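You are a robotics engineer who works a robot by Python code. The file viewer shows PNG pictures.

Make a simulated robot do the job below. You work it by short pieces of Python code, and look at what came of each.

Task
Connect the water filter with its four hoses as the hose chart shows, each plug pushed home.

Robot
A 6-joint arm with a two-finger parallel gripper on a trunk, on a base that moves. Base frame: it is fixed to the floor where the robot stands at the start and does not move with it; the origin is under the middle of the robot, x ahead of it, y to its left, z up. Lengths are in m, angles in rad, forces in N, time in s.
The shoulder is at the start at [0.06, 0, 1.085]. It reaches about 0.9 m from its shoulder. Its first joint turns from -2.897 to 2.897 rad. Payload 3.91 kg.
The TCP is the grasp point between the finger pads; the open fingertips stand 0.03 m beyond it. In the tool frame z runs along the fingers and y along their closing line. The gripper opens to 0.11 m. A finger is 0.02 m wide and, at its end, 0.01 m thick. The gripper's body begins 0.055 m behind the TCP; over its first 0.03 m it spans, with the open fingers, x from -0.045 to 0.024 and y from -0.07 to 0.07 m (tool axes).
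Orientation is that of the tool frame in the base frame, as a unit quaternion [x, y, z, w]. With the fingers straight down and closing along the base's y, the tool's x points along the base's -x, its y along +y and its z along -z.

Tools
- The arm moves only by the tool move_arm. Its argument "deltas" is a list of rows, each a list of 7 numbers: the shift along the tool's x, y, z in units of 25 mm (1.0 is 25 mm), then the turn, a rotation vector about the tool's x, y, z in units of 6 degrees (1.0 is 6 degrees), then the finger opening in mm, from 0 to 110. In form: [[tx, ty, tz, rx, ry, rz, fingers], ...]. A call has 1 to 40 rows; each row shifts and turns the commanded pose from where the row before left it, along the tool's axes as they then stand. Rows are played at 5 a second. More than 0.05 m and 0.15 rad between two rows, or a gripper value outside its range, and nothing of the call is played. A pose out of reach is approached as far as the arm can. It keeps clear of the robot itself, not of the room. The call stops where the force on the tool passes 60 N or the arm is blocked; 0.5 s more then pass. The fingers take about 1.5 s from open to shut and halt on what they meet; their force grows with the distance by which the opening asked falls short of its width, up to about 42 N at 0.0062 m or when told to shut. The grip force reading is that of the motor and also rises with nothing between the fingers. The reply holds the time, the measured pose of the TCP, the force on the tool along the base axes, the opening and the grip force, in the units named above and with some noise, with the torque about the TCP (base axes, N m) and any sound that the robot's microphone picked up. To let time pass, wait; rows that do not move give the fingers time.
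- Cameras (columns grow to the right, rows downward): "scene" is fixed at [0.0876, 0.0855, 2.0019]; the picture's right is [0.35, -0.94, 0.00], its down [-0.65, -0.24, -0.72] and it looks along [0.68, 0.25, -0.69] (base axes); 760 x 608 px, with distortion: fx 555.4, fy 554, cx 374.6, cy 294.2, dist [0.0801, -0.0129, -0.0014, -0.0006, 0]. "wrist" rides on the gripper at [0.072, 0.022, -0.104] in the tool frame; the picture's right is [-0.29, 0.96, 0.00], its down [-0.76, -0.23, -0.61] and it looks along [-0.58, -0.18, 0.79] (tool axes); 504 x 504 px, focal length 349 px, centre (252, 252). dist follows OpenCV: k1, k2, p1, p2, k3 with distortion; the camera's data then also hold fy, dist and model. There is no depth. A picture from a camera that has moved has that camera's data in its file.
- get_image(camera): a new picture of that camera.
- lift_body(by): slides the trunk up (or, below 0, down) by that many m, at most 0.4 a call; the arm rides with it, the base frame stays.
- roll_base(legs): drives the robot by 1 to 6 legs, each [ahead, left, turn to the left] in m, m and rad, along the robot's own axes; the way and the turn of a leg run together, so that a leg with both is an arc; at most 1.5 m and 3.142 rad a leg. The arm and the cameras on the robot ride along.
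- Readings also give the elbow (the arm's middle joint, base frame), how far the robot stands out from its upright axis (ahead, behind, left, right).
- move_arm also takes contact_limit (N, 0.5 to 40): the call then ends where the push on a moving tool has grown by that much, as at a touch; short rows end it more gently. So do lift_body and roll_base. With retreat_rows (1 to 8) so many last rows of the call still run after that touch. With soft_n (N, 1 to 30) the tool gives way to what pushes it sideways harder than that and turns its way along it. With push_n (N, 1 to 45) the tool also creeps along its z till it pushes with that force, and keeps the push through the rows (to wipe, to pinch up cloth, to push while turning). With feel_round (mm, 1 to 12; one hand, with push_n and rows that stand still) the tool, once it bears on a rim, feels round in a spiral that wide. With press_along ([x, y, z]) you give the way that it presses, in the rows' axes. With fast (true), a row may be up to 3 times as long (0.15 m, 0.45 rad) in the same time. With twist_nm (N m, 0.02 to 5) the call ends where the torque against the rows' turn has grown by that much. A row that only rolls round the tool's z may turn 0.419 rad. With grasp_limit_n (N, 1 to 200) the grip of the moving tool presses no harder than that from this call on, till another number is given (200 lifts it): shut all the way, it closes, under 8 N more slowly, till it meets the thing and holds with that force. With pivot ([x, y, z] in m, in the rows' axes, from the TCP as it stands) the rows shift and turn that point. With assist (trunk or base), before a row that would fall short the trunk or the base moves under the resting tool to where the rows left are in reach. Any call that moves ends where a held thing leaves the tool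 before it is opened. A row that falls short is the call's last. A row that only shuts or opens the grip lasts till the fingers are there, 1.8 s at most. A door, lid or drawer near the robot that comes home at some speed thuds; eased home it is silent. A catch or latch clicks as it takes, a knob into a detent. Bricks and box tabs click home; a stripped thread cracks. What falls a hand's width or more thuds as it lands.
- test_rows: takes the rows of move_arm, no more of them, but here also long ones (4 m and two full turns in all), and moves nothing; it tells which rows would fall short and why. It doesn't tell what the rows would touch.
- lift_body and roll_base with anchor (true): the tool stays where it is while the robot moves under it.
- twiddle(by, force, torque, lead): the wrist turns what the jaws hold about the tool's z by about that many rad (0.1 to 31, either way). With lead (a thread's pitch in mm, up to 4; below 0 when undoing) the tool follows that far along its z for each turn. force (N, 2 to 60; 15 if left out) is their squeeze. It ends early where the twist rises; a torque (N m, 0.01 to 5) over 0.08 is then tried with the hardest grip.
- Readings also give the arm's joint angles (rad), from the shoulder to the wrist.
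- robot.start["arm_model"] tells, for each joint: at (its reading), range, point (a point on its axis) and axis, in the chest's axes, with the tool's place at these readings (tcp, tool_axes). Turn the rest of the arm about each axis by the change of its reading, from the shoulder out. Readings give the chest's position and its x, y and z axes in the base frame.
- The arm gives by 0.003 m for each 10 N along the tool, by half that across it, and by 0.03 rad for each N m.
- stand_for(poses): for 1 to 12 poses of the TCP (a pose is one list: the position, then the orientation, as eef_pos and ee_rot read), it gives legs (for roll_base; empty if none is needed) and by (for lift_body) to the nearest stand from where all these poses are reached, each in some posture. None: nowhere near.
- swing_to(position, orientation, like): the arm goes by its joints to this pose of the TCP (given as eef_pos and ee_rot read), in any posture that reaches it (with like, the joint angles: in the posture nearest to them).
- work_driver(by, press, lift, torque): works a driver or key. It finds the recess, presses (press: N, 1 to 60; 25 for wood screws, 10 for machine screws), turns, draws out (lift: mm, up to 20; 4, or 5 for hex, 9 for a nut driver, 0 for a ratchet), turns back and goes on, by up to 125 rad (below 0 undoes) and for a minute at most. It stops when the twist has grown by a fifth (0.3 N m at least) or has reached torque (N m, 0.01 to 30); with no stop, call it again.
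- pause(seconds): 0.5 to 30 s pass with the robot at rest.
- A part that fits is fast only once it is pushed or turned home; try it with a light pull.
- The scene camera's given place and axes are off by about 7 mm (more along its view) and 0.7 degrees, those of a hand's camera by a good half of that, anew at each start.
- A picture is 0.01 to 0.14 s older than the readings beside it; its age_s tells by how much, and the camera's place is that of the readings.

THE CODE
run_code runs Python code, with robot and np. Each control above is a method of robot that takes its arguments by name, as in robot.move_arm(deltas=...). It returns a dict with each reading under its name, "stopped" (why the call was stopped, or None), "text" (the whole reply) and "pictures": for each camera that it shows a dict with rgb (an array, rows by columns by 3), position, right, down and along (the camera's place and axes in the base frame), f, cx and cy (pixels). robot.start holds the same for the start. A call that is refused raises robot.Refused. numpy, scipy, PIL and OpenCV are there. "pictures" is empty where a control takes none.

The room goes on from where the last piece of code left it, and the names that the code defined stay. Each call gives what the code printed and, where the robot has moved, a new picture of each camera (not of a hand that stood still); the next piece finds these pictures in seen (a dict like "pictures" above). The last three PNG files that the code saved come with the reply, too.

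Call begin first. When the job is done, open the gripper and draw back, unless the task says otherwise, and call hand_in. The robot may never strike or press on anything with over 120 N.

Request:
begin()

```text
The code runs in /workdir/runs/start0.
clock: 0.0
eef_pos: [0.4359, -0.0004, 1.0968]
ee_rot: [-0.001, 1.0, 0.0, 0.0]
force: [1.0, 0.1, 0.0]
ft_torque: [0.0, 0.01, 0.03]
gripper_width: 0.11
grasp_force: 0.0
joint angles: [0.0, 0.272, 0.0, 1.642, 0.0, 1.227, 0.0]
elbow: [0.1282, -0.0012, 1.4469]
trunk travel left (down, up): [-0.525, 0.065]
robot x, y, heading: [0.0002, -0.0004, 0.005]
stands out: [0.481, 0.296, 0.296, 0.296]
chest position: [0.0003, 0.0015, 1.0845]
chest axes: [[1.0, 0.0, -0.0004], [0.0, 1.0, -0.0005], [0.0004, 0.0005, 1.0]]
at 0 s; pictures: scene, wrist
```

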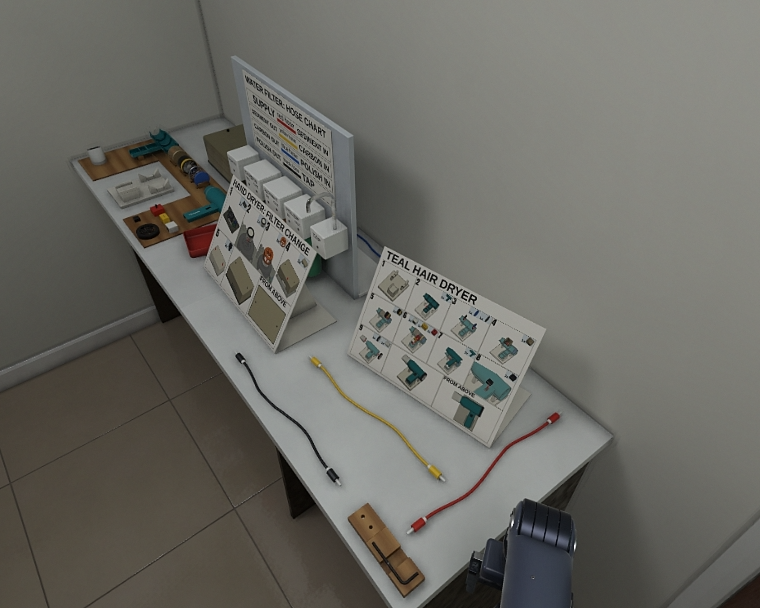

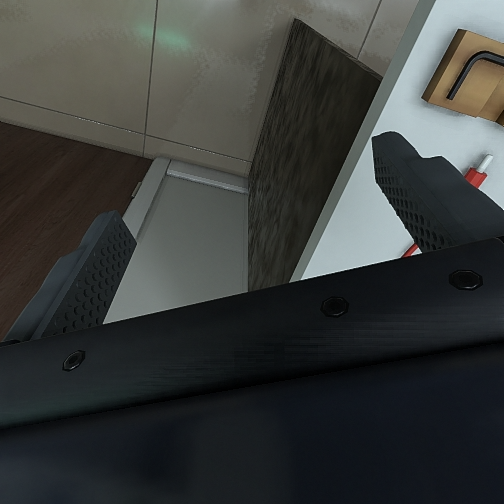

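```python
from PIL import Image
import cv2
print({k:v for k,v in robot.start.items() if k not in('pictures','text')})
for c,p in robot.start['pictures'].items():
    print(c,{k:v for k,v in p.items() if k!='rgb'})
im=robot.start['pictures']['scene']['rgb']
Image.fromarray(im[40:320,190:420]).resize((230*5,280*5),Image.LANCZOS).save('a.png')
Image.fromarray(im[300:608,210:630]).resize((420*3,308*3),Image.LANCZOS).save('b.png')
```

```text
{'stopped': None, 'clock': 0.0, 'eef_pos': [0.4359, -0.0004, 1.0968], 'ee_rot': [-0.001, 1.0, 0.0, 0.0], 'force': [1.0, 0.1, 0.0], 'ft_torque': [0.0, 0.01, 0.03], 'gripper_width': 0.11, 'grasp_force': 0.0, 'joint angles': [0.0, 0.272, 0.0, 1.642, 0.0, 1.227, 0.0], 'elbow': [0.1282, -0.0012, 1.4469], 'trunk travel left (down, up)': [-0.525, 0.065], 'robot x, y, heading': [0.0002, -0.0004, 0.005], 'stands out': [0.481, 0.296, 0.296, 0.296], 'chest position': [0.0003, 0.0015, 1.0845], 'chest axes': [[1.0, 0.0, -0.0004], [0.0, 1.0, -0.0005], [0.0004, 0.0005, 1.0]], 'arm_model': {'at': [0.00052, 0.27297, 0.0, 1.64166, 0.0, 1.22714, -0.00035], 'range': [[-2.86234, 2.86234], [-1.46608, 2.05949], [0.0, 0.0], [0.03491, 2.6529], [-2.86234, 2.86234], [-2.00713, 2.00713], [-3.00197, 3.00197]], 'point': [[0.0596, -0.0004, -0.1654], [0.0595, -0.0005, 0.0002], [0.0889, -0.0006, 0.1054], [0.1286, -0.0007, 0.3588], [0.2197, -0.0007, 0.2944], [0.4349, -0.0008, 0.2175], [0.4349, -0.0007, 0.1475]], 'axis': [[0.0004, 0.0005, -1.0], [0.0005, 1.0, 0.0005], [0.0, 0.0, 0.0], [0.0005, 1.0, 0.0005], [0.9417, -0.0003, -0.3365], [0.0005, 1.0, 0.0004], [0.0005, 0.0004, -1.0]], 'slides': [False, False, False, False, False, False, False], 'tcp': [0.435, -0.0007, 0.0125], 'tool_axes': [[-1.0, 0.0, -0.0005], [0.0, 1.0, 0.0004], [0.0005, 0.0004, -1.0]]}}
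scene {'position': array([0.0876, 0.0855, 2.0019]), 'right': array([ 0.3465, -0.9381,  0.    ]), 'down': array([-0.6494, -0.2399, -0.7216]), 'along': array([ 0.6769,  0.25  , -0.6923]), 'f': 555.4, 'cx': 374.6, 'cy': 294.2, 'fy': 554.0, 'dist': array([ 0.0801, -0.0129, -0.0014, -0.0006,  0.    ]), 'model': 'radial', 'age_s': 0.074}
wrist {'position': array([0.3623, 0.0215, 1.1999]), 'right': array([2.903e-01, 9.570e-01, 4.000e-04]), 'down': array([ 0.7594, -0.2306,  0.6084]), 'along': array([ 0.5823, -0.1763, -0.7937]), 'f': 349.2, 'cx': 252.0, 'cy': 252.0, 'age_s': 0.038}
at 0 s; pictures: a.png, b.png
```

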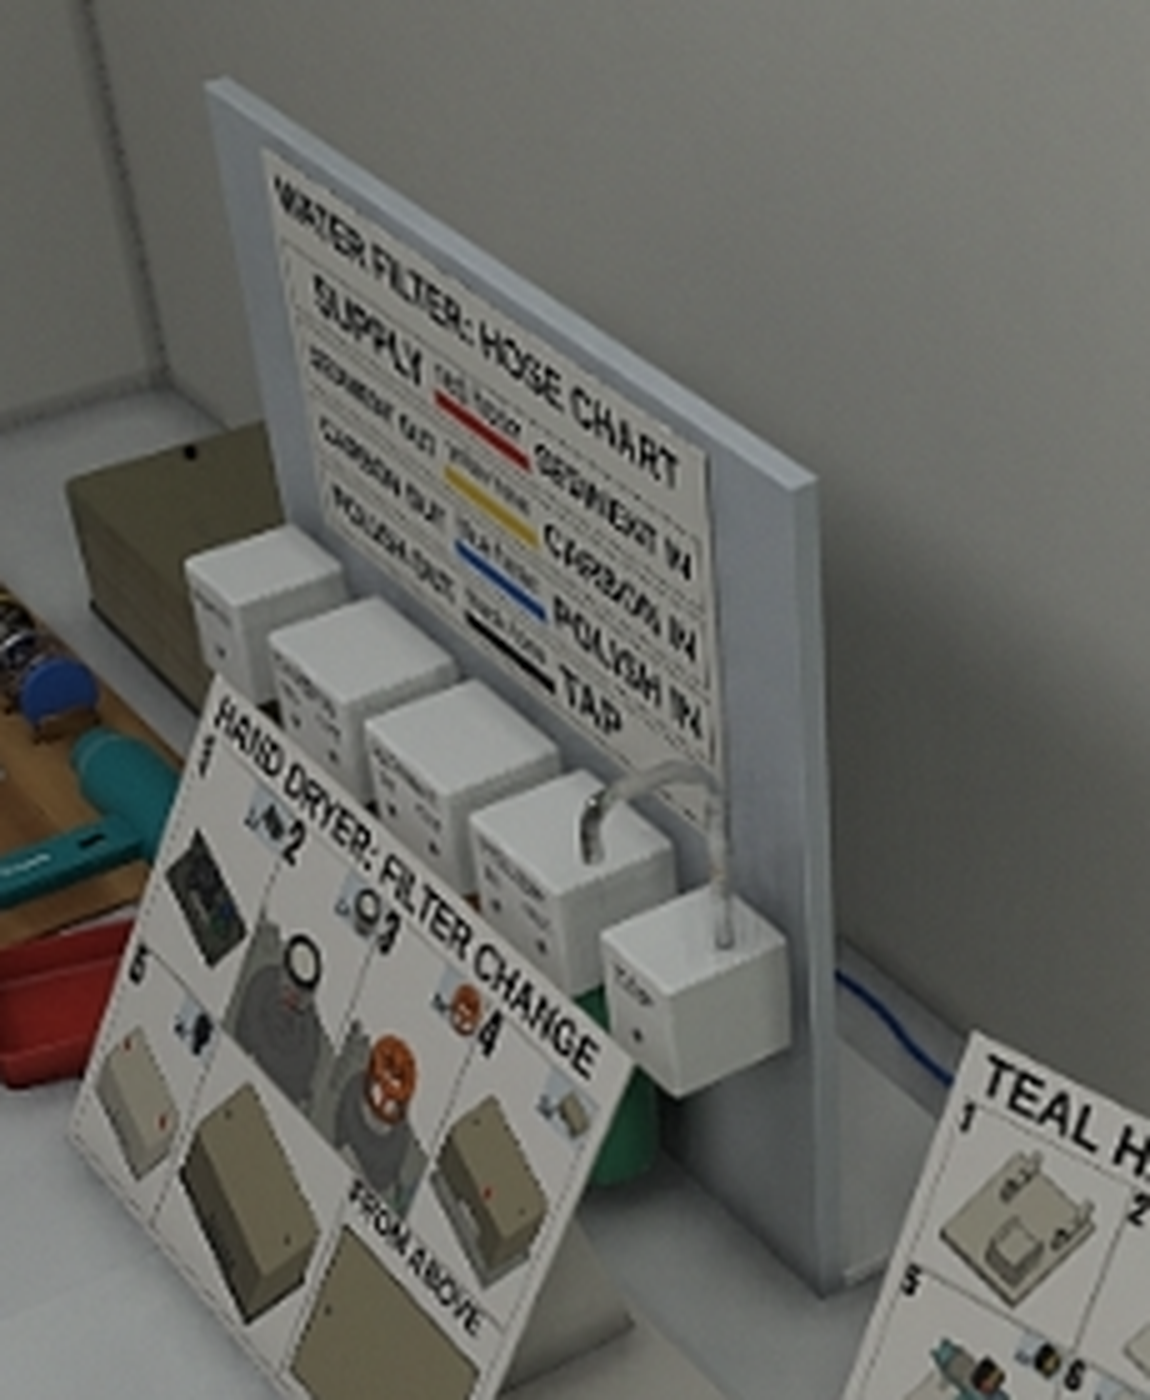

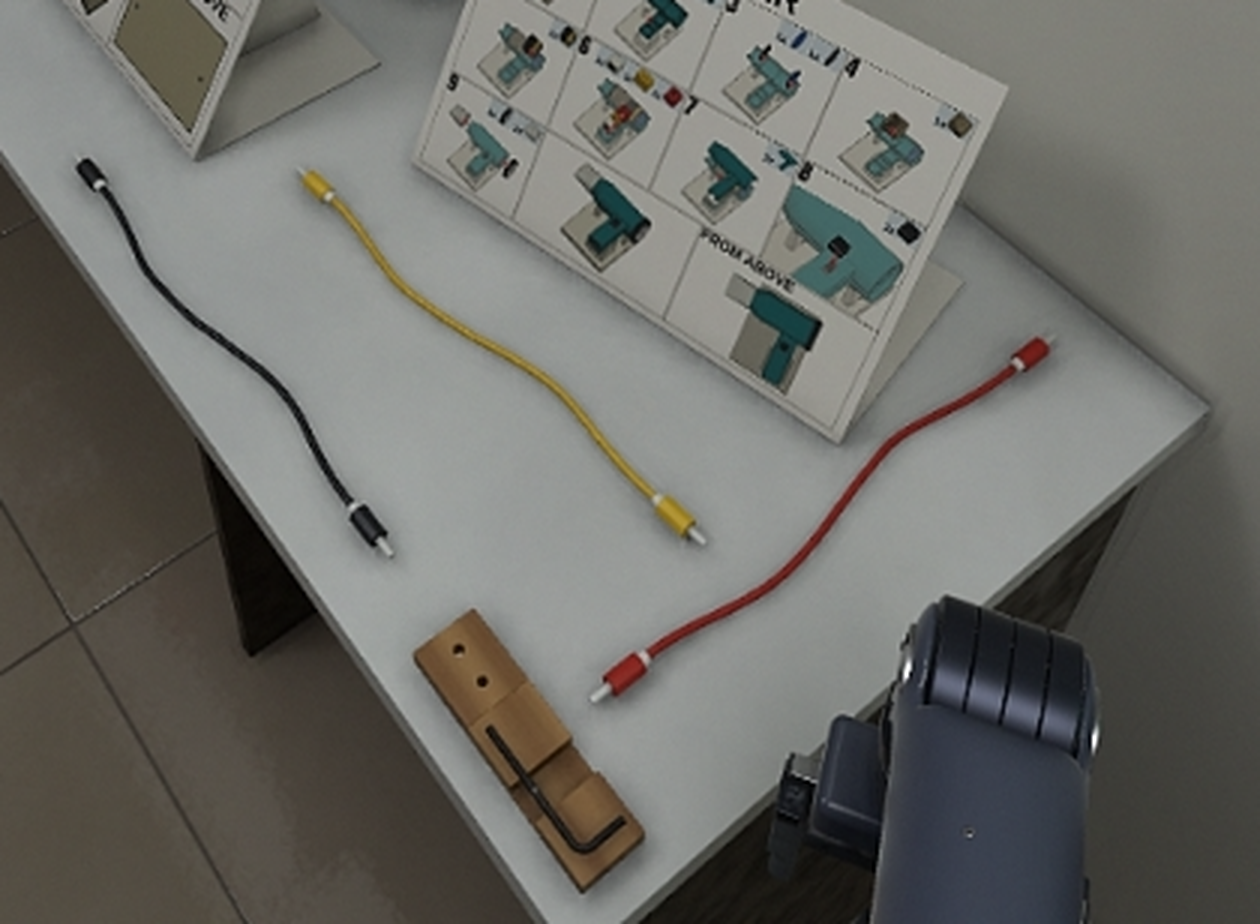

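```python
from scipy.spatial.transform import Rotation as Rot
np.set_printoptions(precision=4,suppress=True,linewidth=150)
def ray(p,uv):
    u,v=uv
    if 'dist' in p and p['dist'] is not None:
        K=np.array([[p['f'],0,p['cx']],[0,p.get('fy',p['f']),p['cy']],[0,0,1]])
        x,y=cv2.undistortPoints(np.array([[[u,v]]],float),K,np.array(p['dist'],float))[0,0]
    else:
        x,y=(u-p['cx'])/p['f'],(v-p['cy'])/p['f']
    d=x*np.array(p['right'])+y*np.array(p['down'])+np.array(p['along'])
    return np.array(p['position'],float),d/np.linalg.norm(d)
def proj(p,X):
    X=np.array(X,float)-p['position']
    c=np.array([X@p['right'],X@p['down'],X@p['along']])
    if 'dist' in p and p['dist'] is not None:
        K=np.array([[p['f'],0,p['cx']],[0,p.get('fy',p['f']),p['cy']],[0,0,1]])
        return cv2.projectPoints(c[None],np.zeros(3),np.zeros(3),K,np.array(p['dist'],float))[0][0,0]
    return np.array([p['cx']+p['f']*c[0]/c[2],p['cy']+p['f']*c[1]/c[2]])
def onz(p,uv,z):
    o,d=ray(p,uv); return o+d*(z-o[2])/d[2]
def onplane(p,uv,P0,n):
    o,d=ray(p,uv); return o+d*((np.array(P0)-o)@n)/(d@n)
def tri(obs):
    A=np.zeros((3,3));b=np.zeros(3);rs=[]
    for p,uv in obs:
        o,d=ray(p,uv);M=np.eye(3)-np.outer(d,d);A+=M;b+=M@o;rs.append((o,M))
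    X=np.linalg.solve(A,b)
    return X,[round(float(np.linalg.norm(M@(X-o))),4) for o,M in rs]
S0=robot.start['pictures']['scene'];W0=robot.start['pictures']['wrist']
print(tri([(S0,(408.3,532.5)),(W0,(489,155))]))
print(tri([(S0,(417,574)),(W0,(452,97))]))
z=0.76
for n,uv in dict(cornerNearR=(613,436),cornerFarL=(71,159),cornerFarR=(222,116),edge=(385,600),blk1=(239,356),blk2=(333,476),y1=(316,361),y2=(436,472),r1=(554,418),r2=(418,524),boardbase=(355,299),card1a=(275,352),card1b=(204,267),card1c=(337,321),card2a=(348,354),card2b=(489,447),card2c=(531,394),blue=(370,246)).items():
    print(n,onz(S0,uv,z))
for n,uv in dict(leg=(293,518),leg2=(163,322),wallL=(0,391),wallL2=(155,318),wallR=(680,608)).items():
    print(n,onz(S0,uv,0))
```

```text
(array([0.5468, 0.1886, 0.899 ]), [0.0063, 0.0063])
(array([0.4762, 0.148 , 0.9169]), [0.0041, 0.0041])
cornerNearR [ 1.0247 -0.2077  0.76  ]
cornerFarL [1.6283 2.0062 0.76  ]
cornerFarR [2.2001 1.6385 0.76  ]
edge [0.4683 0.2034 0.76  ]
blk1 [0.9248 0.8107 0.76  ]
blk2 [0.6764 0.4089 0.76  ]
y1 [0.9837 0.5954 0.76  ]
y2 [0.7718 0.1806 0.76  ]
r1 [ 1.0263 -0.0646  0.76  ]
r2 [0.6374 0.185  0.76  ]
boardbase [1.2593 0.5851 0.76  ]
card1a [0.9735 0.721  0.76  ]
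card1b [1.2268 1.12   0.76  ]
card1c [1.1499 0.601  0.76  ]
card2a [1.0395 0.5193 0.76  ]
card2b [0.8831 0.0752 0.76  ]
card2c [1.0818 0.0022 0.76  ]
blue [1.5285 0.6351 0.76  ]
leg [0.8383 0.6782 0.    ]
leg2 [1.5008 1.7109 0.    ]
wallL [0.9251 2.1029 0.    ]
wallL2 [1.5104 1.7634 0.    ]
wallR [ 1.0204 -0.61    0.    ]
at 0 s; pictures: none, as the robot has not moved
```

```python
z=0.89
for n,uv in dict(cornerNearR=(613,436),cornerFarL=(71,159),cornerFarR=(222,116),edge=(385,600),blk1=(239,356),blk2=(333,476),y1=(316,361),y2=(436,472),r1=(554,418),r2=(418,524),boardbase=(355,299),card1a=(275,352),card1b=(204,267),card1c=(337,321),card2a=(348,354),card2b=(489,447),card2c=(531,394),blue=(370,246)).items():
    print(n,onz(S0,uv,z))
def planview(p,z,x0,x1,y0,y1,res):
    xs=np.arange(x1,x0,-res);ys=np.arange(y1,y0,-res)
    X,Y=np.meshgrid(xs,ys,indexing='ij')
    P=np.stack([X,Y,np.full_like(X,z)],-1).reshape(-1,3)-p['position']
    c=np.stack([P@p['right'],P@p['down'],P@p['along']],-1)
    x=c[:,0]/c[:,2];y=c[:,1]/c[:,2]
    if 'dist' in p:
        k1,k2,p1,p2,k3=p['dist'];r2=x*x+y*y;f=1+k1*r2+k2*r2*r2
        x,y=x*f+2*p1*x*y+p2*(r2+2*x*x),y*f+p1*(r2+2*y*y)+2*p2*x*y
    u=(p['cx']+p['f']*x).reshape(X.shape).astype(np.float32);v=(p['cy']+p.get('fy',p['f'])*y).reshape(X.shape).astype(np.float32)
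    return cv2.remap(p['rgb'],u,v,cv2.INTER_CUBIC)
Image.fromarray(planview(S0,0.89,0.2,2.1,-0.4,2.0,0.002)).save('a.png')
```

```text
cornerNearR [ 0.9266 -0.177   0.89  ]
cornerFarL [1.467  1.8052 0.89  ]
cornerFarR [1.979  1.4759 0.89  ]
edge [0.4284 0.1911 0.89  ]
blk1 [0.8371 0.7348 0.89  ]
blk2 [0.6147 0.3751 0.89  ]
y1 [0.8899 0.542  0.89  ]
y2 [0.7002 0.1706 0.89  ]
r1 [ 0.928  -0.0489  0.89  ]
r2 [0.5798 0.1745 0.89  ]
boardbase [1.1366 0.5328 0.89  ]
card1a [0.8808 0.6545 0.89  ]
card1b [1.1075 1.0117 0.89  ]
card1c [1.0387 0.5471 0.89  ]
card2a [0.9398 0.4739 0.89  ]
card2b [0.7998 0.0763 0.89  ]
card2c [0.9777 0.0109 0.89  ]
blue [1.3777 0.5776 0.89  ]
at 0 s; pictures: a.png
```

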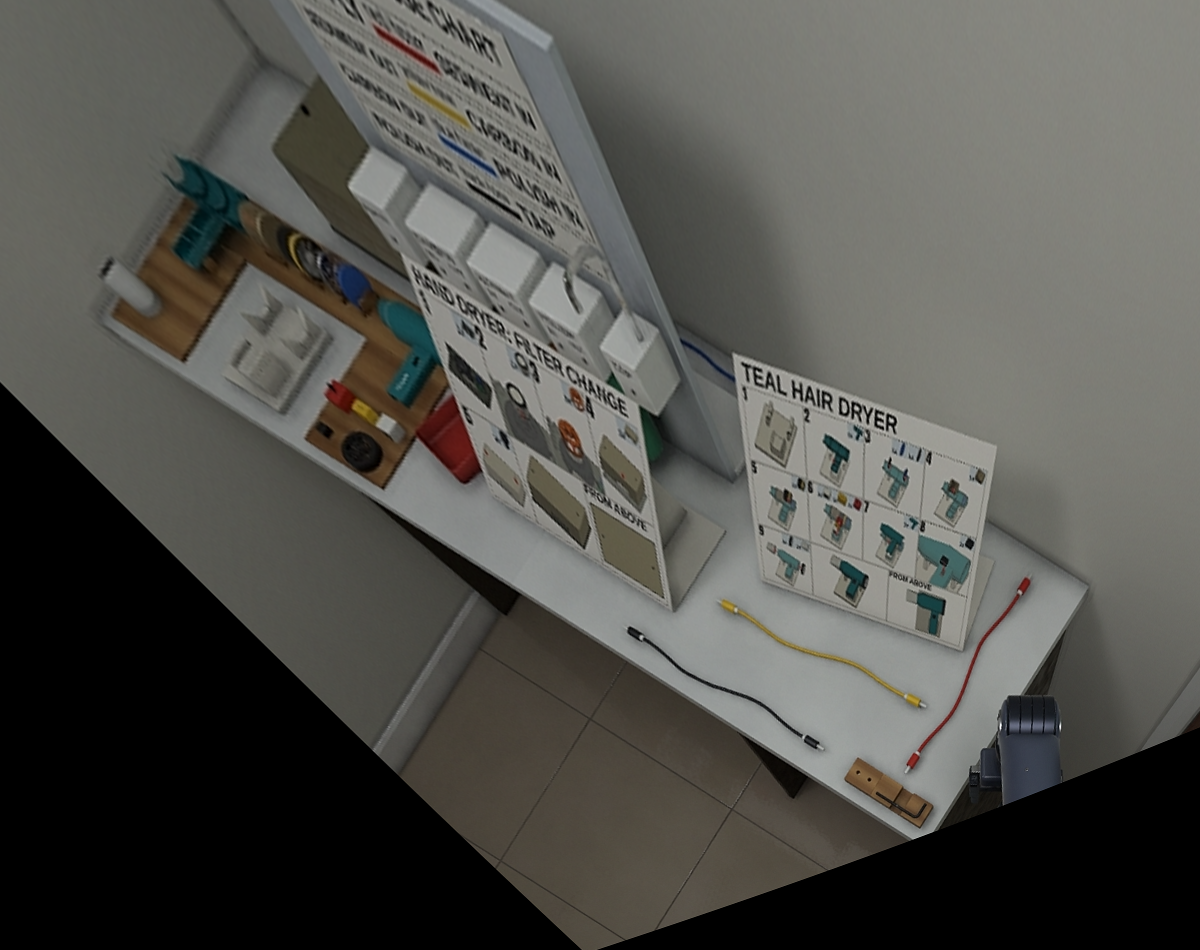

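```python
r=robot.roll_base(legs=[[0,0,1.2]])
print(r['text'])
print(r['pictures'].keys())
```

```text
clock: 3.2
eef_pos: [0.1576, 0.4057, 1.097]
ee_rot: [-0.564, 0.826, -0.001, 0.0]
force: [-1.1, 0.2, 0.4]
ft_torque: [-0.03, 0.05, 0.01]
gripper_width: 0.11
grasp_force: 0.0
joint angles: [0.0, 0.272, 0.0, 1.642, -0.002, 1.227, 0.0]
elbow: [0.0456, 0.1219, 1.4437]
trunk travel left (down, up): [-0.525, 0.065]
robot x, y, heading: [-0.0021, 0.0009, 1.204]
stands out: [0.481, 0.296, 0.296, 0.296]
chest position: [-0.0001, -0.0, 1.0853]
chest axes: [[0.3632, 0.9317, -0.0004], [-0.9317, 0.3632, -0.0005], [-0.0003, 0.0006, 1.0]]
dict_keys([])
at 3 s; pictures: scene, wrist
```

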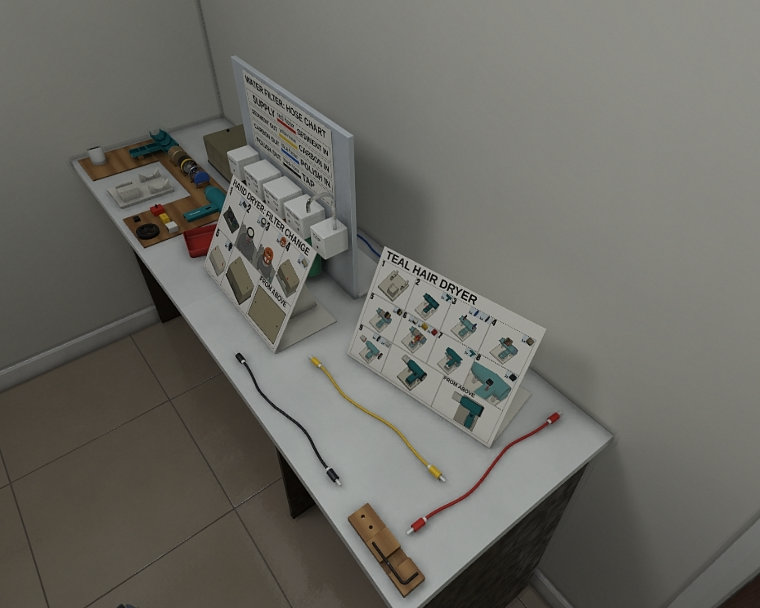

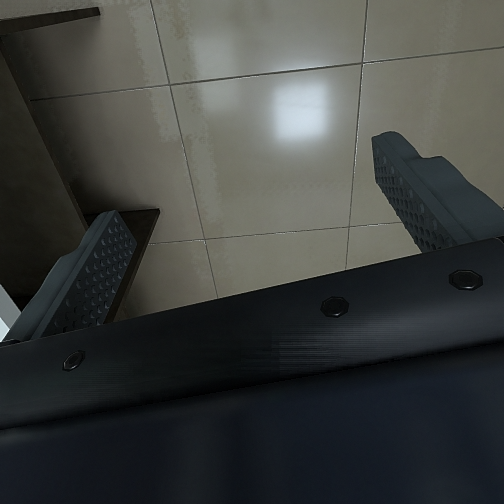

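```python
ang=np.arctan2(1.8052-0.1911,1.467-0.4284)
V=np.array([np.cos(ang),np.sin(ang),0]);U=np.array([np.sin(ang),-np.cos(ang),0]);Z=np.array([0,0,1.])
TM=np.stack([U,V,Z],1)
def T(u,v,z): return TM@np.array([u,v,z],float)
def toT(X): return TM.T@np.array(X,float)
last={'r':r}
def rd():
    r=robot.pause(seconds=0.5);last['r']=r;return r
def pose(r=None):
    r=r or last['r']
    return np.array(r['eef_pos'],float),Rot.from_quat(r['ee_rot']).as_matrix()
def brief(r):
    last['r']=r
    p,R=pose(r)
    print('stop',r['stopped'],'| T',toT(p),'z',toT(R[:,2]),'x',toT(R[:,0]),'| F',toT(r['force']).round(1),'w',r['gripper_width'],'g',r['grasp_force'],'q',r['joint angles'])
    for k in r:
        if 'sound' in k.lower(): print(k,r[k])
    return r
grip={'w':110}
def rows_between(p0,R0,p1,R1,w,step=0.03,astep=0.1):
    rv=Rot.from_matrix(R0.T@R1).as_rotvec();d=p1-p0
    n=int(max(1,np.ceil(np.linalg.norm(d)/step),np.ceil(np.linalg.norm(rv)/astep)))
    rows=[];R=R0
    for i in range(n):
        rows.append(list(R.T@(d/n)/0.025)+list(np.degrees(rv/n)/6)+[w])
        R=R@Rot.from_rotvec(rv/n).as_matrix()
    return [[float(x) for x in row] for row in rows]
def goto(p=None,R=None,w=None,step=0.03,astep=0.1,quiet=False,**kw):
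    p0,R0=pose()
    p=p0 if p is None else np.array(p,float);R=R0 if R is None else R
    if w is not None: grip['w']=w
    rows=rows_between(p0,R0,p,R,grip['w'],step,astep)
    for i in range(0,len(rows),40):
        r=robot.move_arm(deltas=rows[i:i+40],**kw);last['r']=r
        if r['stopped']: break
    if not quiet or r['stopped']: brief(r)
    return r
def mkR(z,x):
    z=np.array(z,float);z/=np.linalg.norm(z);x=np.array(x,float);x=x-z*(x@z);x/=np.linalg.norm(x)
    return np.stack([x,np.cross(z,x),z],1)
def snap(c='wrist'):
    r=robot.get_image(camera=c)
    return r['pictures'][c]
def save(p,name,box=None,s=2,rot=0):
    im=p['rgb'] if isinstance(p,dict) else p
    if box: im=im[max(0,box[1]):box[3],max(0,box[0]):box[2]]
    I=Image.fromarray(im).resize((int(im.shape[1]*s),int(im.shape[0]*s)),Image.LANCZOS)
    if rot: I=I.rotate(rot,expand=True)
    I.save(name)
p,R=pose(r)
R1=R@Rot.from_rotvec([0,-0.6,0]).as_matrix()
print(R1[:,2])
r=goto(p+[0,0,0.15],R1)
ims=[snap()]
r=robot.roll_base(legs=[[0,0,0.9]]);brief(r);ims.append(snap())
r=robot.roll_base(legs=[[0,0,0.9]]);brief(r);ims.append(snap())
Image.fromarray(np.hstack([i['rgb'][::-1,::-1] for i in ims[::-1]])).save('a.png')
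```

```text
[ 0.2065  0.5245 -0.826 ]
stop None | T [-0.0869  0.4275  1.2457] z [-0.1116  0.5514 -0.8267] x [ 0.1639 -0.8103 -0.5626] | F [ 0.1  0.2 -0.5] w 0.11 g 0.0 q [-0.002, -0.127, 0.0, 1.689, -0.002, 0.981, 0.003]
stop None | T [-0.3897  0.194   1.2458] z [-0.5037  0.2524 -0.8262] x [ 0.7388 -0.3698 -0.5634] | F [ 0.6 -0.7 -0.5] w 0.11 g 0.0 q [-0.002, -0.127, 0.0, 1.689, -0.003, 0.981, 0.005]
stop None | T [-0.3929 -0.1874  1.2457] z [-0.5103 -0.2389 -0.8262] x [ 0.7474  0.352  -0.5634] | F [-0.8 -0.2  0.9] w 0.11 g 0.0 q [-0.002, -0.127, 0.0, 1.689, -0.003, 0.981, 0.005]
at 10 s; pictures: scene, wrist, a.png
```

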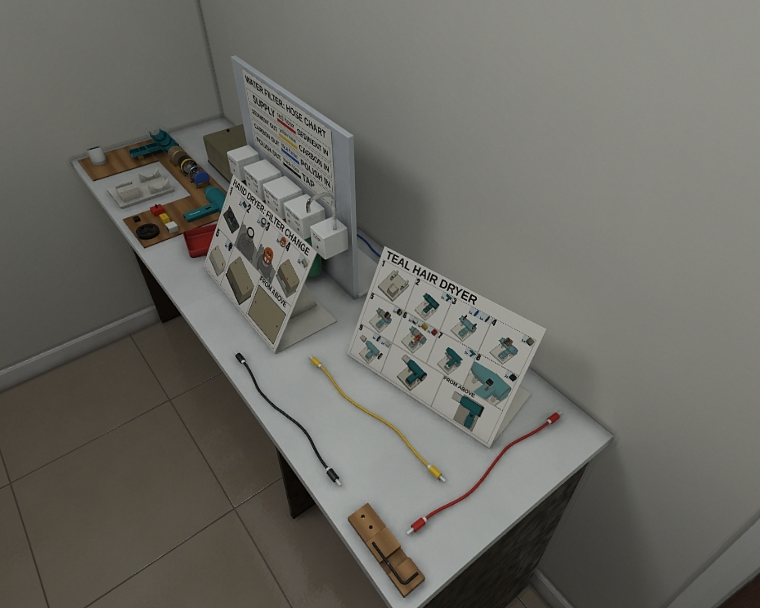

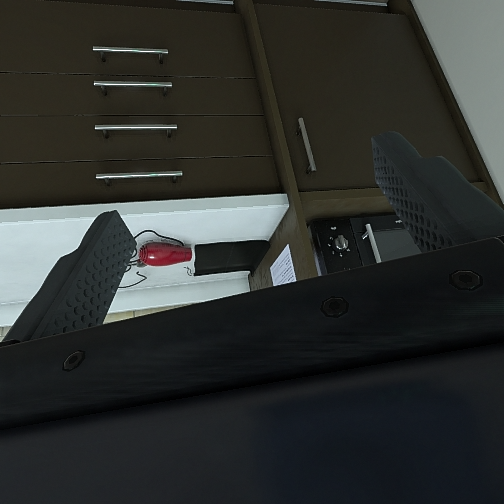

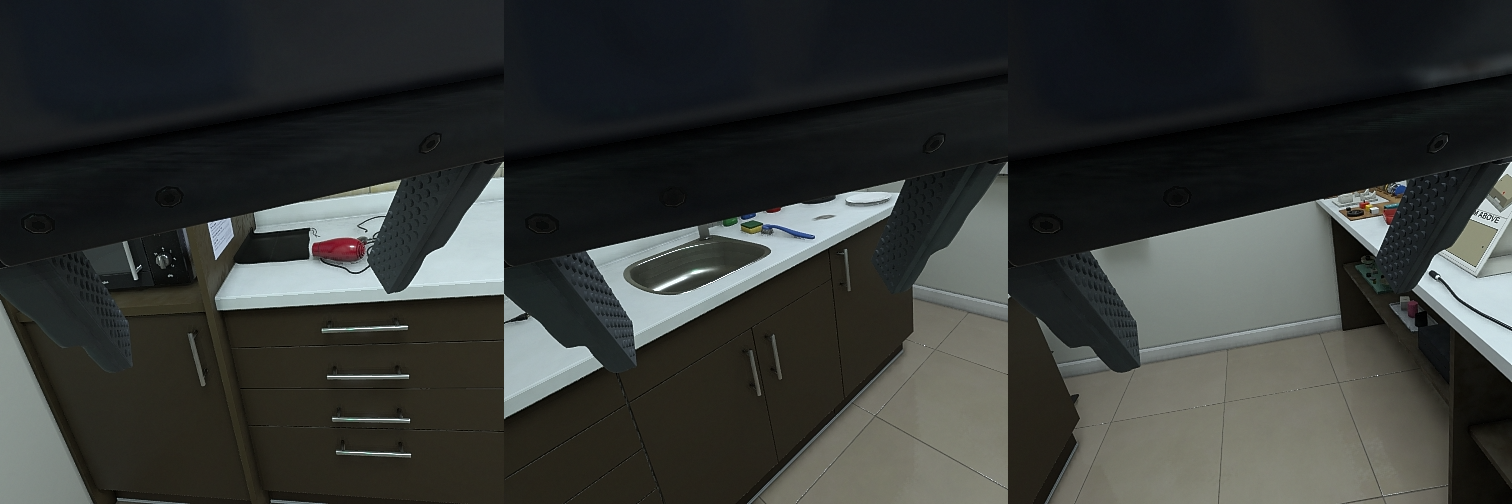

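```python
for uv in [(104,153),(247,3)]: print(toT(onz(ims[1],uv,0)))
for uv in [(503,88),(115,288)]: print(toT(onz(ims[1],uv,0.89)))
for uv in [(285,196),(2,210)]: print(toT(onz(ims[2],uv,0.89)))
for uv in [(503-(1340-1008),503-330),(503-(1080-1008),503-375),(503-(1078-1008),503-445)]: print(toT(onz(ims[0],uv,0)))
print(toT([0.4284,0.1911,0]), np.degrees(ang))
```

```text
[-1.1506  1.6853  0.    ]
[-1.1212  0.575   0.    ]
[-1.0039  0.0469  0.89  ]
[-0.9991  1.3551  0.89  ]
[-1.0059 -0.4512  0.89  ]
[-1.0024  0.1659  0.89  ]
[0.3215 2.2329 0.    ]
[-1.3755  2.2232  0.    ]
[-1.1279  1.6448  0.    ]
[0.2569 0.3925 0.    ] 57.2405603041934
at 10 s; pictures: none, as the robot has not moved
```

```python
HU=ang-np.pi/2
def basepose():
    x,y,h=last['r']['robot x, y, heading'];t=toT([x,y,0]);return t[0],t[1],(h-HU+np.pi)%(2*np.pi)-np.pi
def base_to(u,v,**kw):
    x,y,h=last['r']['robot x, y, heading'];d=T(u,v,0)[:2]-[x,y]
    a=d[0]*np.cos(h)+d[1]*np.sin(h);l=-d[0]*np.sin(h)+d[1]*np.cos(h)
    r=robot.roll_base(legs=[[float(a),float(l),0]],**kw);last['r']=r
    print('base',np.round(basepose(),3),r['stopped']);return r
def base_turn(hT,**kw):
    d=(hT-basepose()[2]+np.pi)%(2*np.pi)-np.pi
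    r=robot.roll_base(legs=[[0,0,float(d)]],**kw);last['r']=r
    print('base',np.round(basepose(),3),r['stopped']);return r
base_turn(np.pi/2)
base_to(-0.35,0.1)
base_to(-0.35,1.3)
r=base_turn(0)
brief(r);print(r['text'])
```

```text
base [0.001 0.003 1.567] None
base [-0.353  0.093  1.564] None
base [-0.357  1.29   1.577] None
base [-0.358  1.288 -0.001] None
stop None | T [0.0802 1.287  1.246 ] z [ 0.564  -0.0031 -0.8257] x [-0.8257  0.0046 -0.564 ] | F [-0.5 -0.5  0.8] w 0.11 g 0.0 q [-0.002, -0.127, 0.0, 1.689, -0.002, 0.981, 0.003]
clock: 27.9
eef_pos: [0.7638, 1.0389, 1.246]
ee_rot: [0.272, 0.916, -0.084, 0.283]
force: [-0.7, -0.1, 0.8]
ft_torque: [0.01, 0.05, 0.0]
gripper_width: 0.11
grasp_force: 0.0
joint angles: [-0.002, -0.127, 0.0, 1.689, -0.002, 0.981, 0.003]
elbow: [0.3833, 1.2826, 1.4414]
trunk travel left (down, up): [-0.525, 0.065]
robot x, y, heading: [0.3962, 1.2768, -0.573]
stands out: [0.461, 0.296, 0.296, 0.296]
chest position: [0.3981, 1.2756, 1.0836]
chest axes: [[0.8386, -0.5447, 0.0], [0.5447, 0.8386, -0.0004], [0.0003, 0.0004, 1.0]]
at 28 s; pictures: scene, wrist
```

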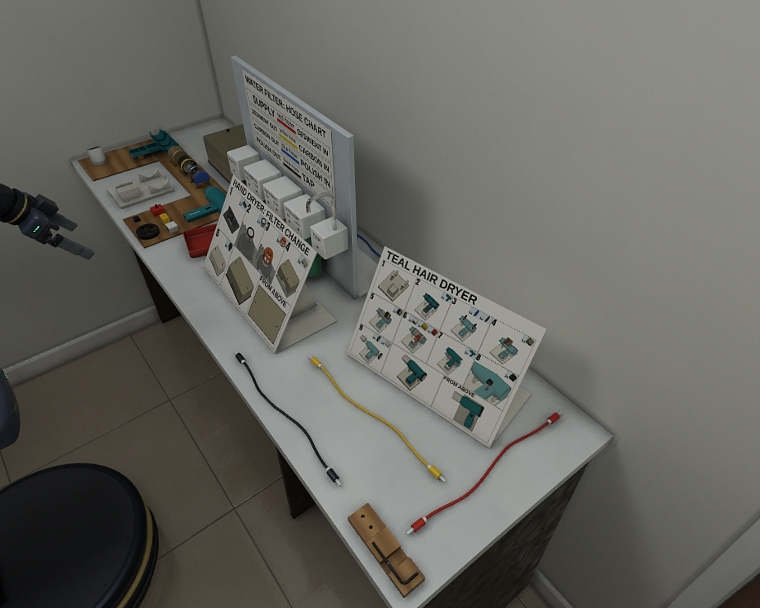

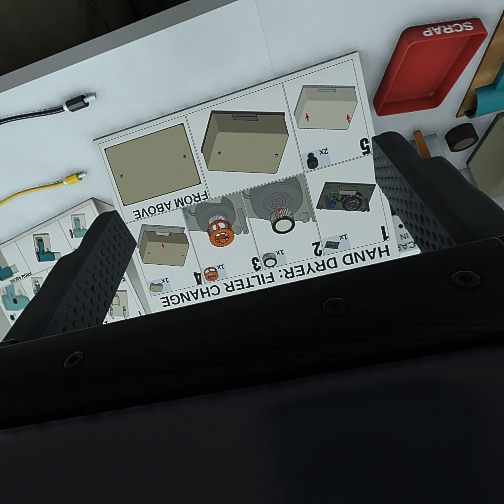

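```python
def Rp(pitch,yaw=0,roll=0):
    # pitch below horizontal (deg), yaw left of +U, roll about tool z; roll 0: camera under the hand
    a,y=np.radians(pitch),np.radians(yaw)
    f=np.cos(y)*U+np.sin(y)*V
    z=np.cos(a)*f-np.sin(a)*Z;x=-np.sin(a)*f-np.cos(a)*Z
    return mkR(z,x)@Rot.from_rotvec([0,0,np.radians(roll)]).as_matrix()
r=goto(T(0.25,1.3,1.38),Rp(38))
A1=snap();save(A1,'a.png',s=2,rot=180)
```

```text
stop None | T [0.2508 1.2988 1.3796] z [ 0.7854  0.0017 -0.619 ] x [-0.619   0.0016 -0.7854] | F [ 0.1 -0.1  1. ] w 0.11 g 0.0 q [-0.03, 0.225, 0.0, 1.079, -0.021, 0.934, 0.03]
at 31 s; pictures: scene, wrist, a.png
```

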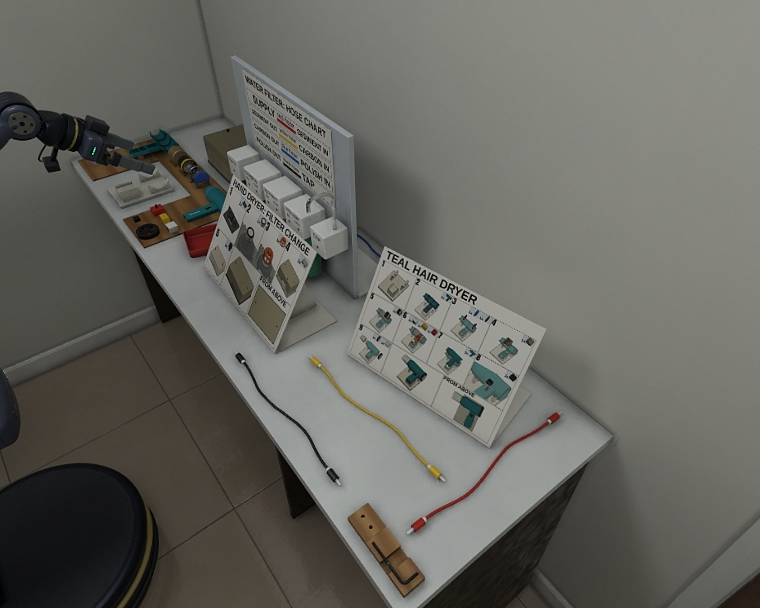

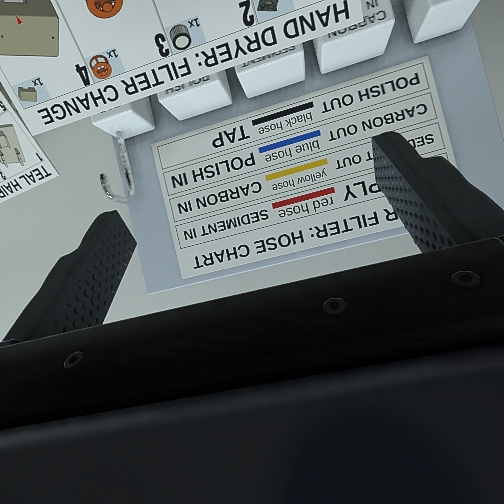

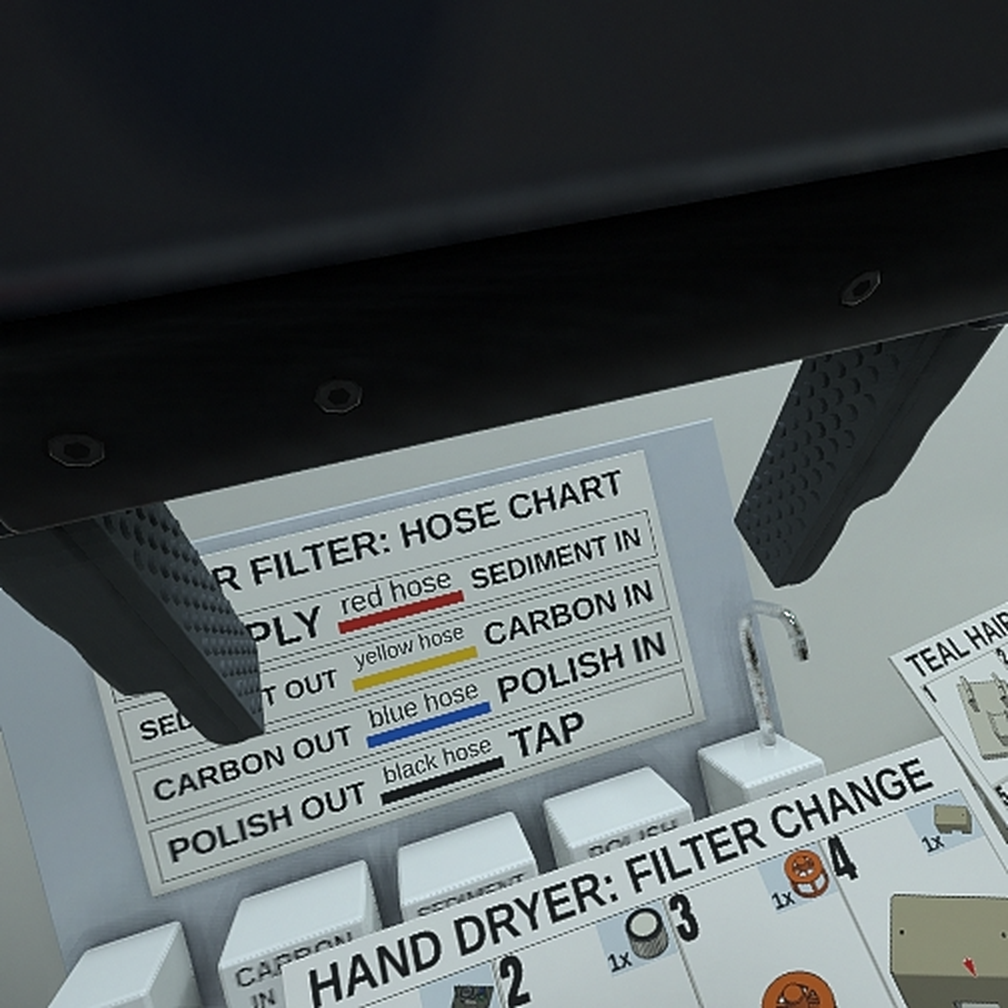

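```python
def f2(x,y): return ((1008-x)/2-0.5,(1008-y)/2-0.5)
def sa(x,y): return (190+x/5-0.5,40+y/5-0.5)
for n,a,b in [('card top right',f2(940,739),sa(632,1060)),('card top left',f2(280,966),sa(219,673)),('board top right',f2(713,421),sa(795,490)),('chart tr',f2(644,450),sa(706,452)),('chart bl',f2(152,896),sa(326,525)),('tap base',f2(768,742),sa(724,945)),('tap tip',f2(804,657),sa(592,860)),('card2 tl',f2(889,657),sa(973,1030)),('polish front-left top',f2(543,800),sa(470,812)),('polish front right top',f2(690,815),sa(562,893))]:
    X,e=tri([(A1,a),(S0,b)]);print(n,toT(X),e)
r=goto(T(0.38,1.3,1.45),Rp(70))
A2=snap();save(A2,'a.png',s=2,rot=180)
```

```text
card top right [0.5221 1.0099 1.1641] [0.0071, 0.0071]
card top left [0.5246 1.431  1.1621] [0.0067, 0.0067]
board top right [0.6533 1.0446 1.3984] [0.0061, 0.0061]
chart tr [0.6499 1.1096 1.3892] [0.0069, 0.0069]
chart bl [0.649  1.5349 1.166 ] [0.0062, 0.0062]
tap base [0.6195 1.0767 1.1481] [0.0058, 0.0058]
tap tip [0.5484 1.0741 1.2308] [0.0064, 0.0064]
card2 tl [0.6631 0.9292 1.1657] [0.007, 0.007]
polish front-left top [0.5816 1.255  1.1625] [0.0085, 0.0085]
polish front right top [0.5783 1.167  1.1409] [0.0096, 0.0096]
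stop None | T [0.3146 1.2996 1.4149] z [ 0.5814  0.0006 -0.8136] x [-0.8136 -0.0011 -0.5814] | F [0.5 1.  1. ] w 0.11 g 0.2 q [-0.026, 0.756, 0.0, 0.047, -0.012, 1.717, 0.014]
at 33 s; pictures: scene, wrist, a.png
```

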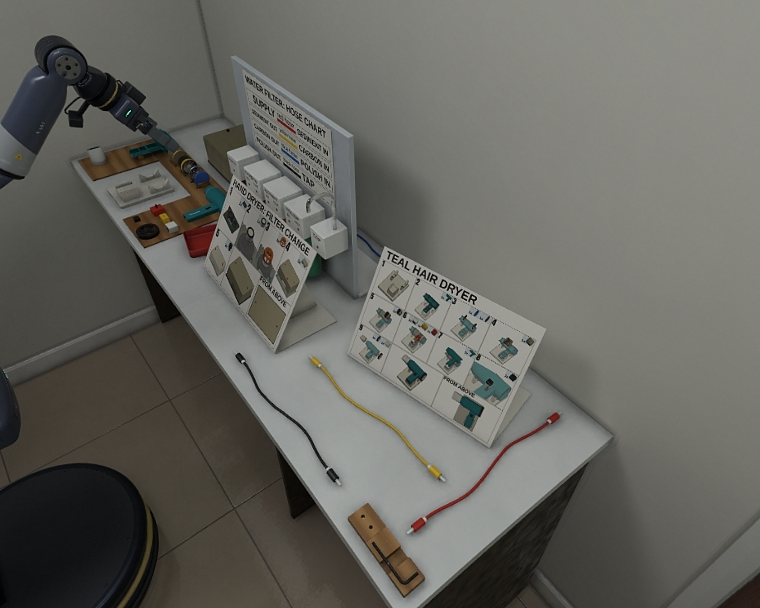

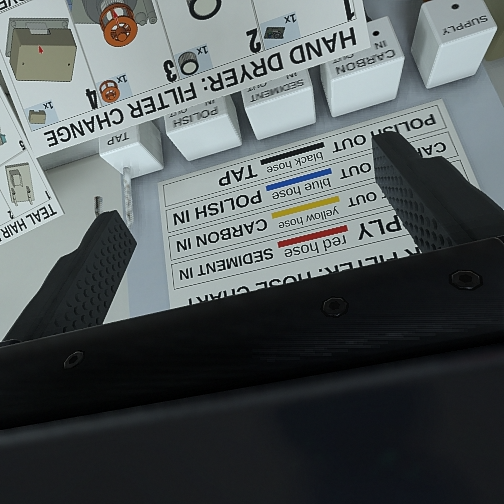

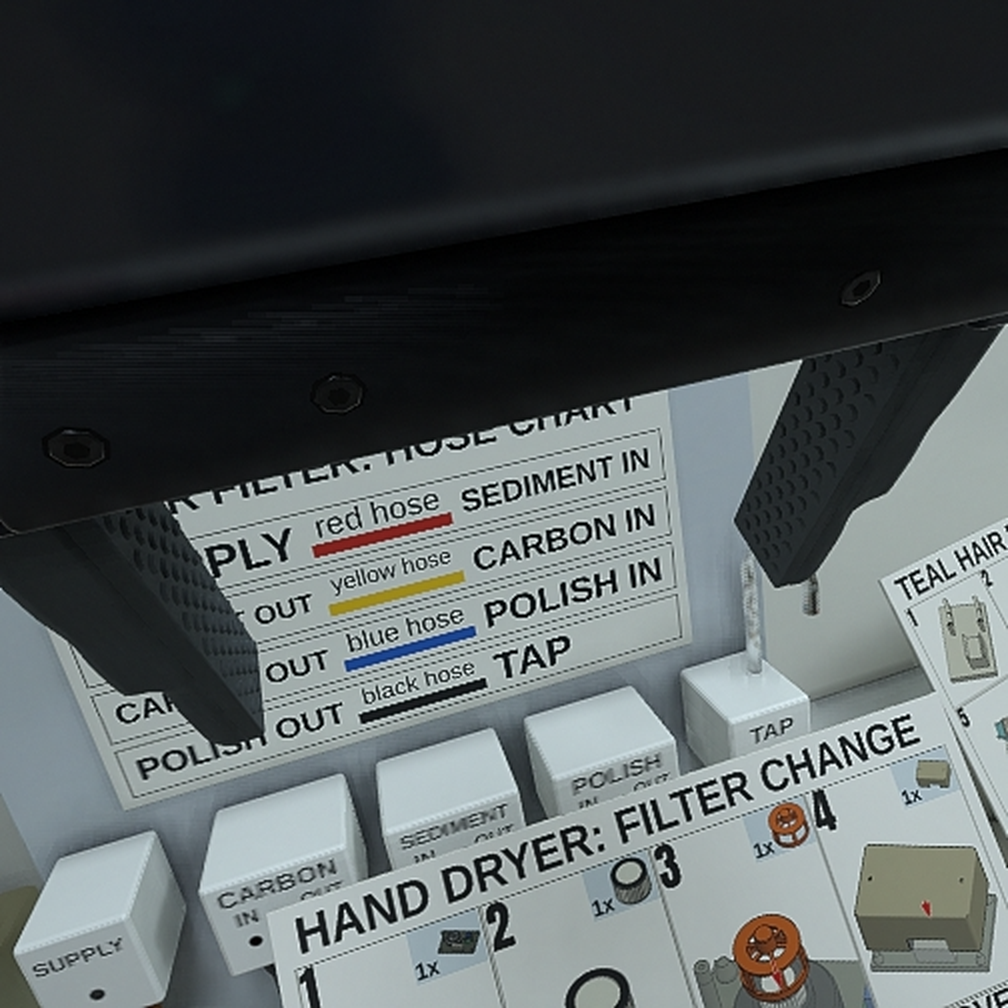

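```python
r=goto(T(0.15,1.3,1.40),Rp(55))
r=robot.lift_body(by=0.06);brief(r)
base_to(-0.3,0.9)
r=base_to(-0.10,0.9);brief(r)
r=goto(T(0.50,0.9,1.42),Rp(58,yaw=10))
A3=snap();save(A3,'a.png',s=2,rot=180)
print(r['text'])
```

```text
stop None | T [0.1484 1.3013 1.3983] z [ 0.5765 -0.0008 -0.8171] x [-0.8171 -0.0022 -0.5765] | F [-0.1 -0.6  0.2] w 0.11 g 0.0 q [-0.04, 0.108, 0.0, 1.021, -0.023, 1.4, 0.031]
stop None | T [0.1477 1.2997 1.4574] z [ 0.5751 -0.0008 -0.8181] x [-0.8181 -0.0042 -0.5751] | F [-0.4 -0.5  0.2] w 0.11 g 0.1 q [-0.042, 0.108, 0.0, 1.023, -0.023, 1.4, 0.031]
base [-0.297  0.898 -0.003] None
base [-0.103  0.9   -0.005] None
stop None | T [0.4016 0.9078 1.4595] z [ 0.5771 -0.004  -0.8167] x [-0.8167  0.0014 -0.5771] | F [-0.5  0.   0.6] w 0.11 g 0.1 q [-0.042, 0.106, 0.0, 1.021, -0.023, 1.401, 0.031]
stop None | T [0.5027 0.9018 1.4201] z [ 0.518   0.0906 -0.8506] x [-0.8381 -0.1455 -0.5258] | F [ 0.3  0.3 -0.2] w 0.11 g 0.1 q [0.028, 0.401, 0.0, 0.77, 0.112, 1.428, -0.192]
clock: 41.2
eef_pos: [0.9107, 0.4864, 1.4201]
ee_rot: [0.191, 0.943, -0.054, 0.268]
force: [0.4, 0.1, -0.2]
ft_torque: [0.02, 0.02, -0.06]
gripper_width: 0.11
grasp_force: 0.1
joint angles: [0.028, 0.401, 0.0, 0.77, 0.112, 1.428, -0.192]
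elbow: [0.5455, 0.7109, 1.4915]
joints allow a turn about the tool's z of: [3.142, -2.793]
trunk travel left (down, up): [-0.585, 0.005]
robot x, y, heading: [0.4005, 0.8121, -0.577]
stands out: [0.638, 0.296, 0.296, 0.296]
chest position: [0.402, 0.8106, 1.1447]
chest axes: [[0.8365, -0.548, -0.0007], [0.548, 0.8365, -0.0005], [0.0008, 0.0, 1.0]]
at 41 s; pictures: scene, wrist, a.png
```

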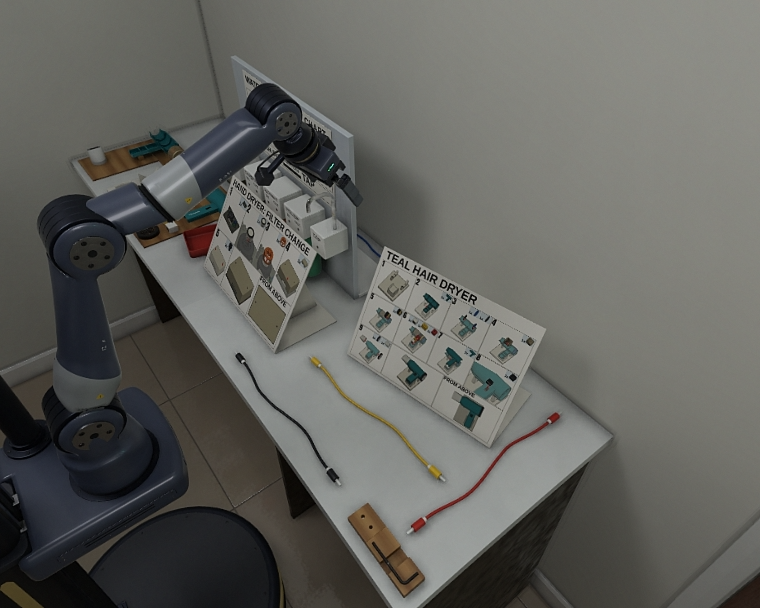

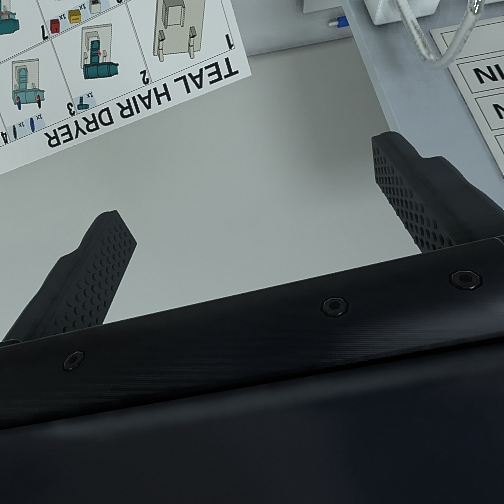

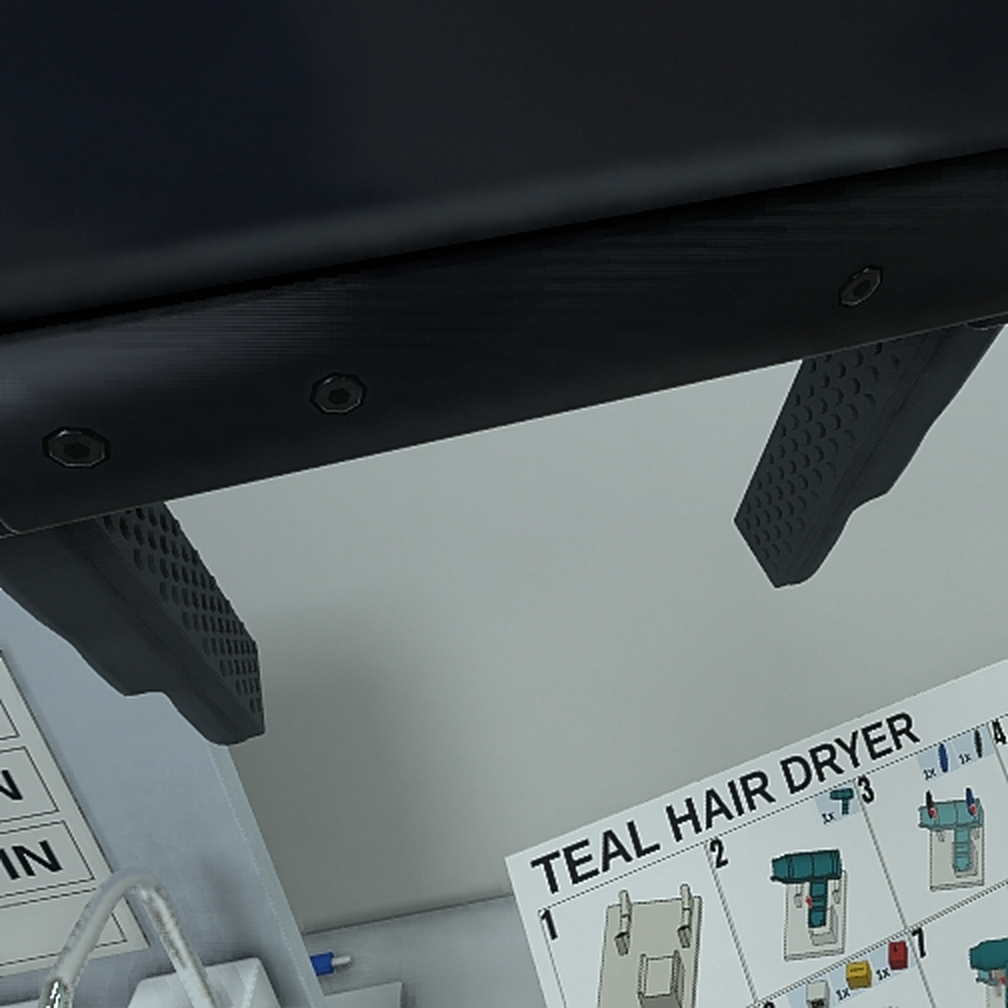

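```python
print(toT(onz(A3,(338,22),0.897)),toT(onz(A3,(329,24),0.897)))
r=goto(T(0.52,0.93,1.36),Rp(80,yaw=10))
A4=snap();save(A4,'a.png',s=2,rot=180)
print(r['text'])
```

```text
[0.8171 1.1089 0.897 ] [0.8177 1.093  0.897 ]
stop None | T [0.5202 0.9294 1.3584] z [ 0.1711  0.0331 -0.9847] x [-0.9692 -0.1739 -0.1742] | F [ 0.5 -0.2 -0.6] w 0.11 g 0.1 q [-0.054, 0.686, 0.0, 0.445, 0.026, 1.836, -0.122]
clock: 42.5
eef_pos: [0.9404, 0.5001, 1.3584]
ee_rot: [0.195, 0.977, -0.016, 0.086]
force: [0.3, -0.4, -0.6]
ft_torque: [0.02, -0.02, 0.01]
gripper_width: 0.11
grasp_force: 0.1
joint angles: [-0.054, 0.686, 0.0, 0.445, 0.026, 1.836, -0.122]
elbow: [0.6313, 0.6736, 1.4452]
joints allow a turn about the tool's z of: [3.142, -2.793]
trunk travel left (down, up): [-0.585, 0.005]
robot x, y, heading: [0.4005, 0.8121, -0.577]
stands out: [0.657, 0.296, 0.296, 0.296]
chest position: [0.4024, 0.8105, 1.1447]
chest axes: [[0.8364, -0.5481, -0.0011], [0.5481, 0.8364, -0.0005], [0.0012, -0.0001, 1.0]]
at 42 s; pictures: scene, wrist, a.png
```

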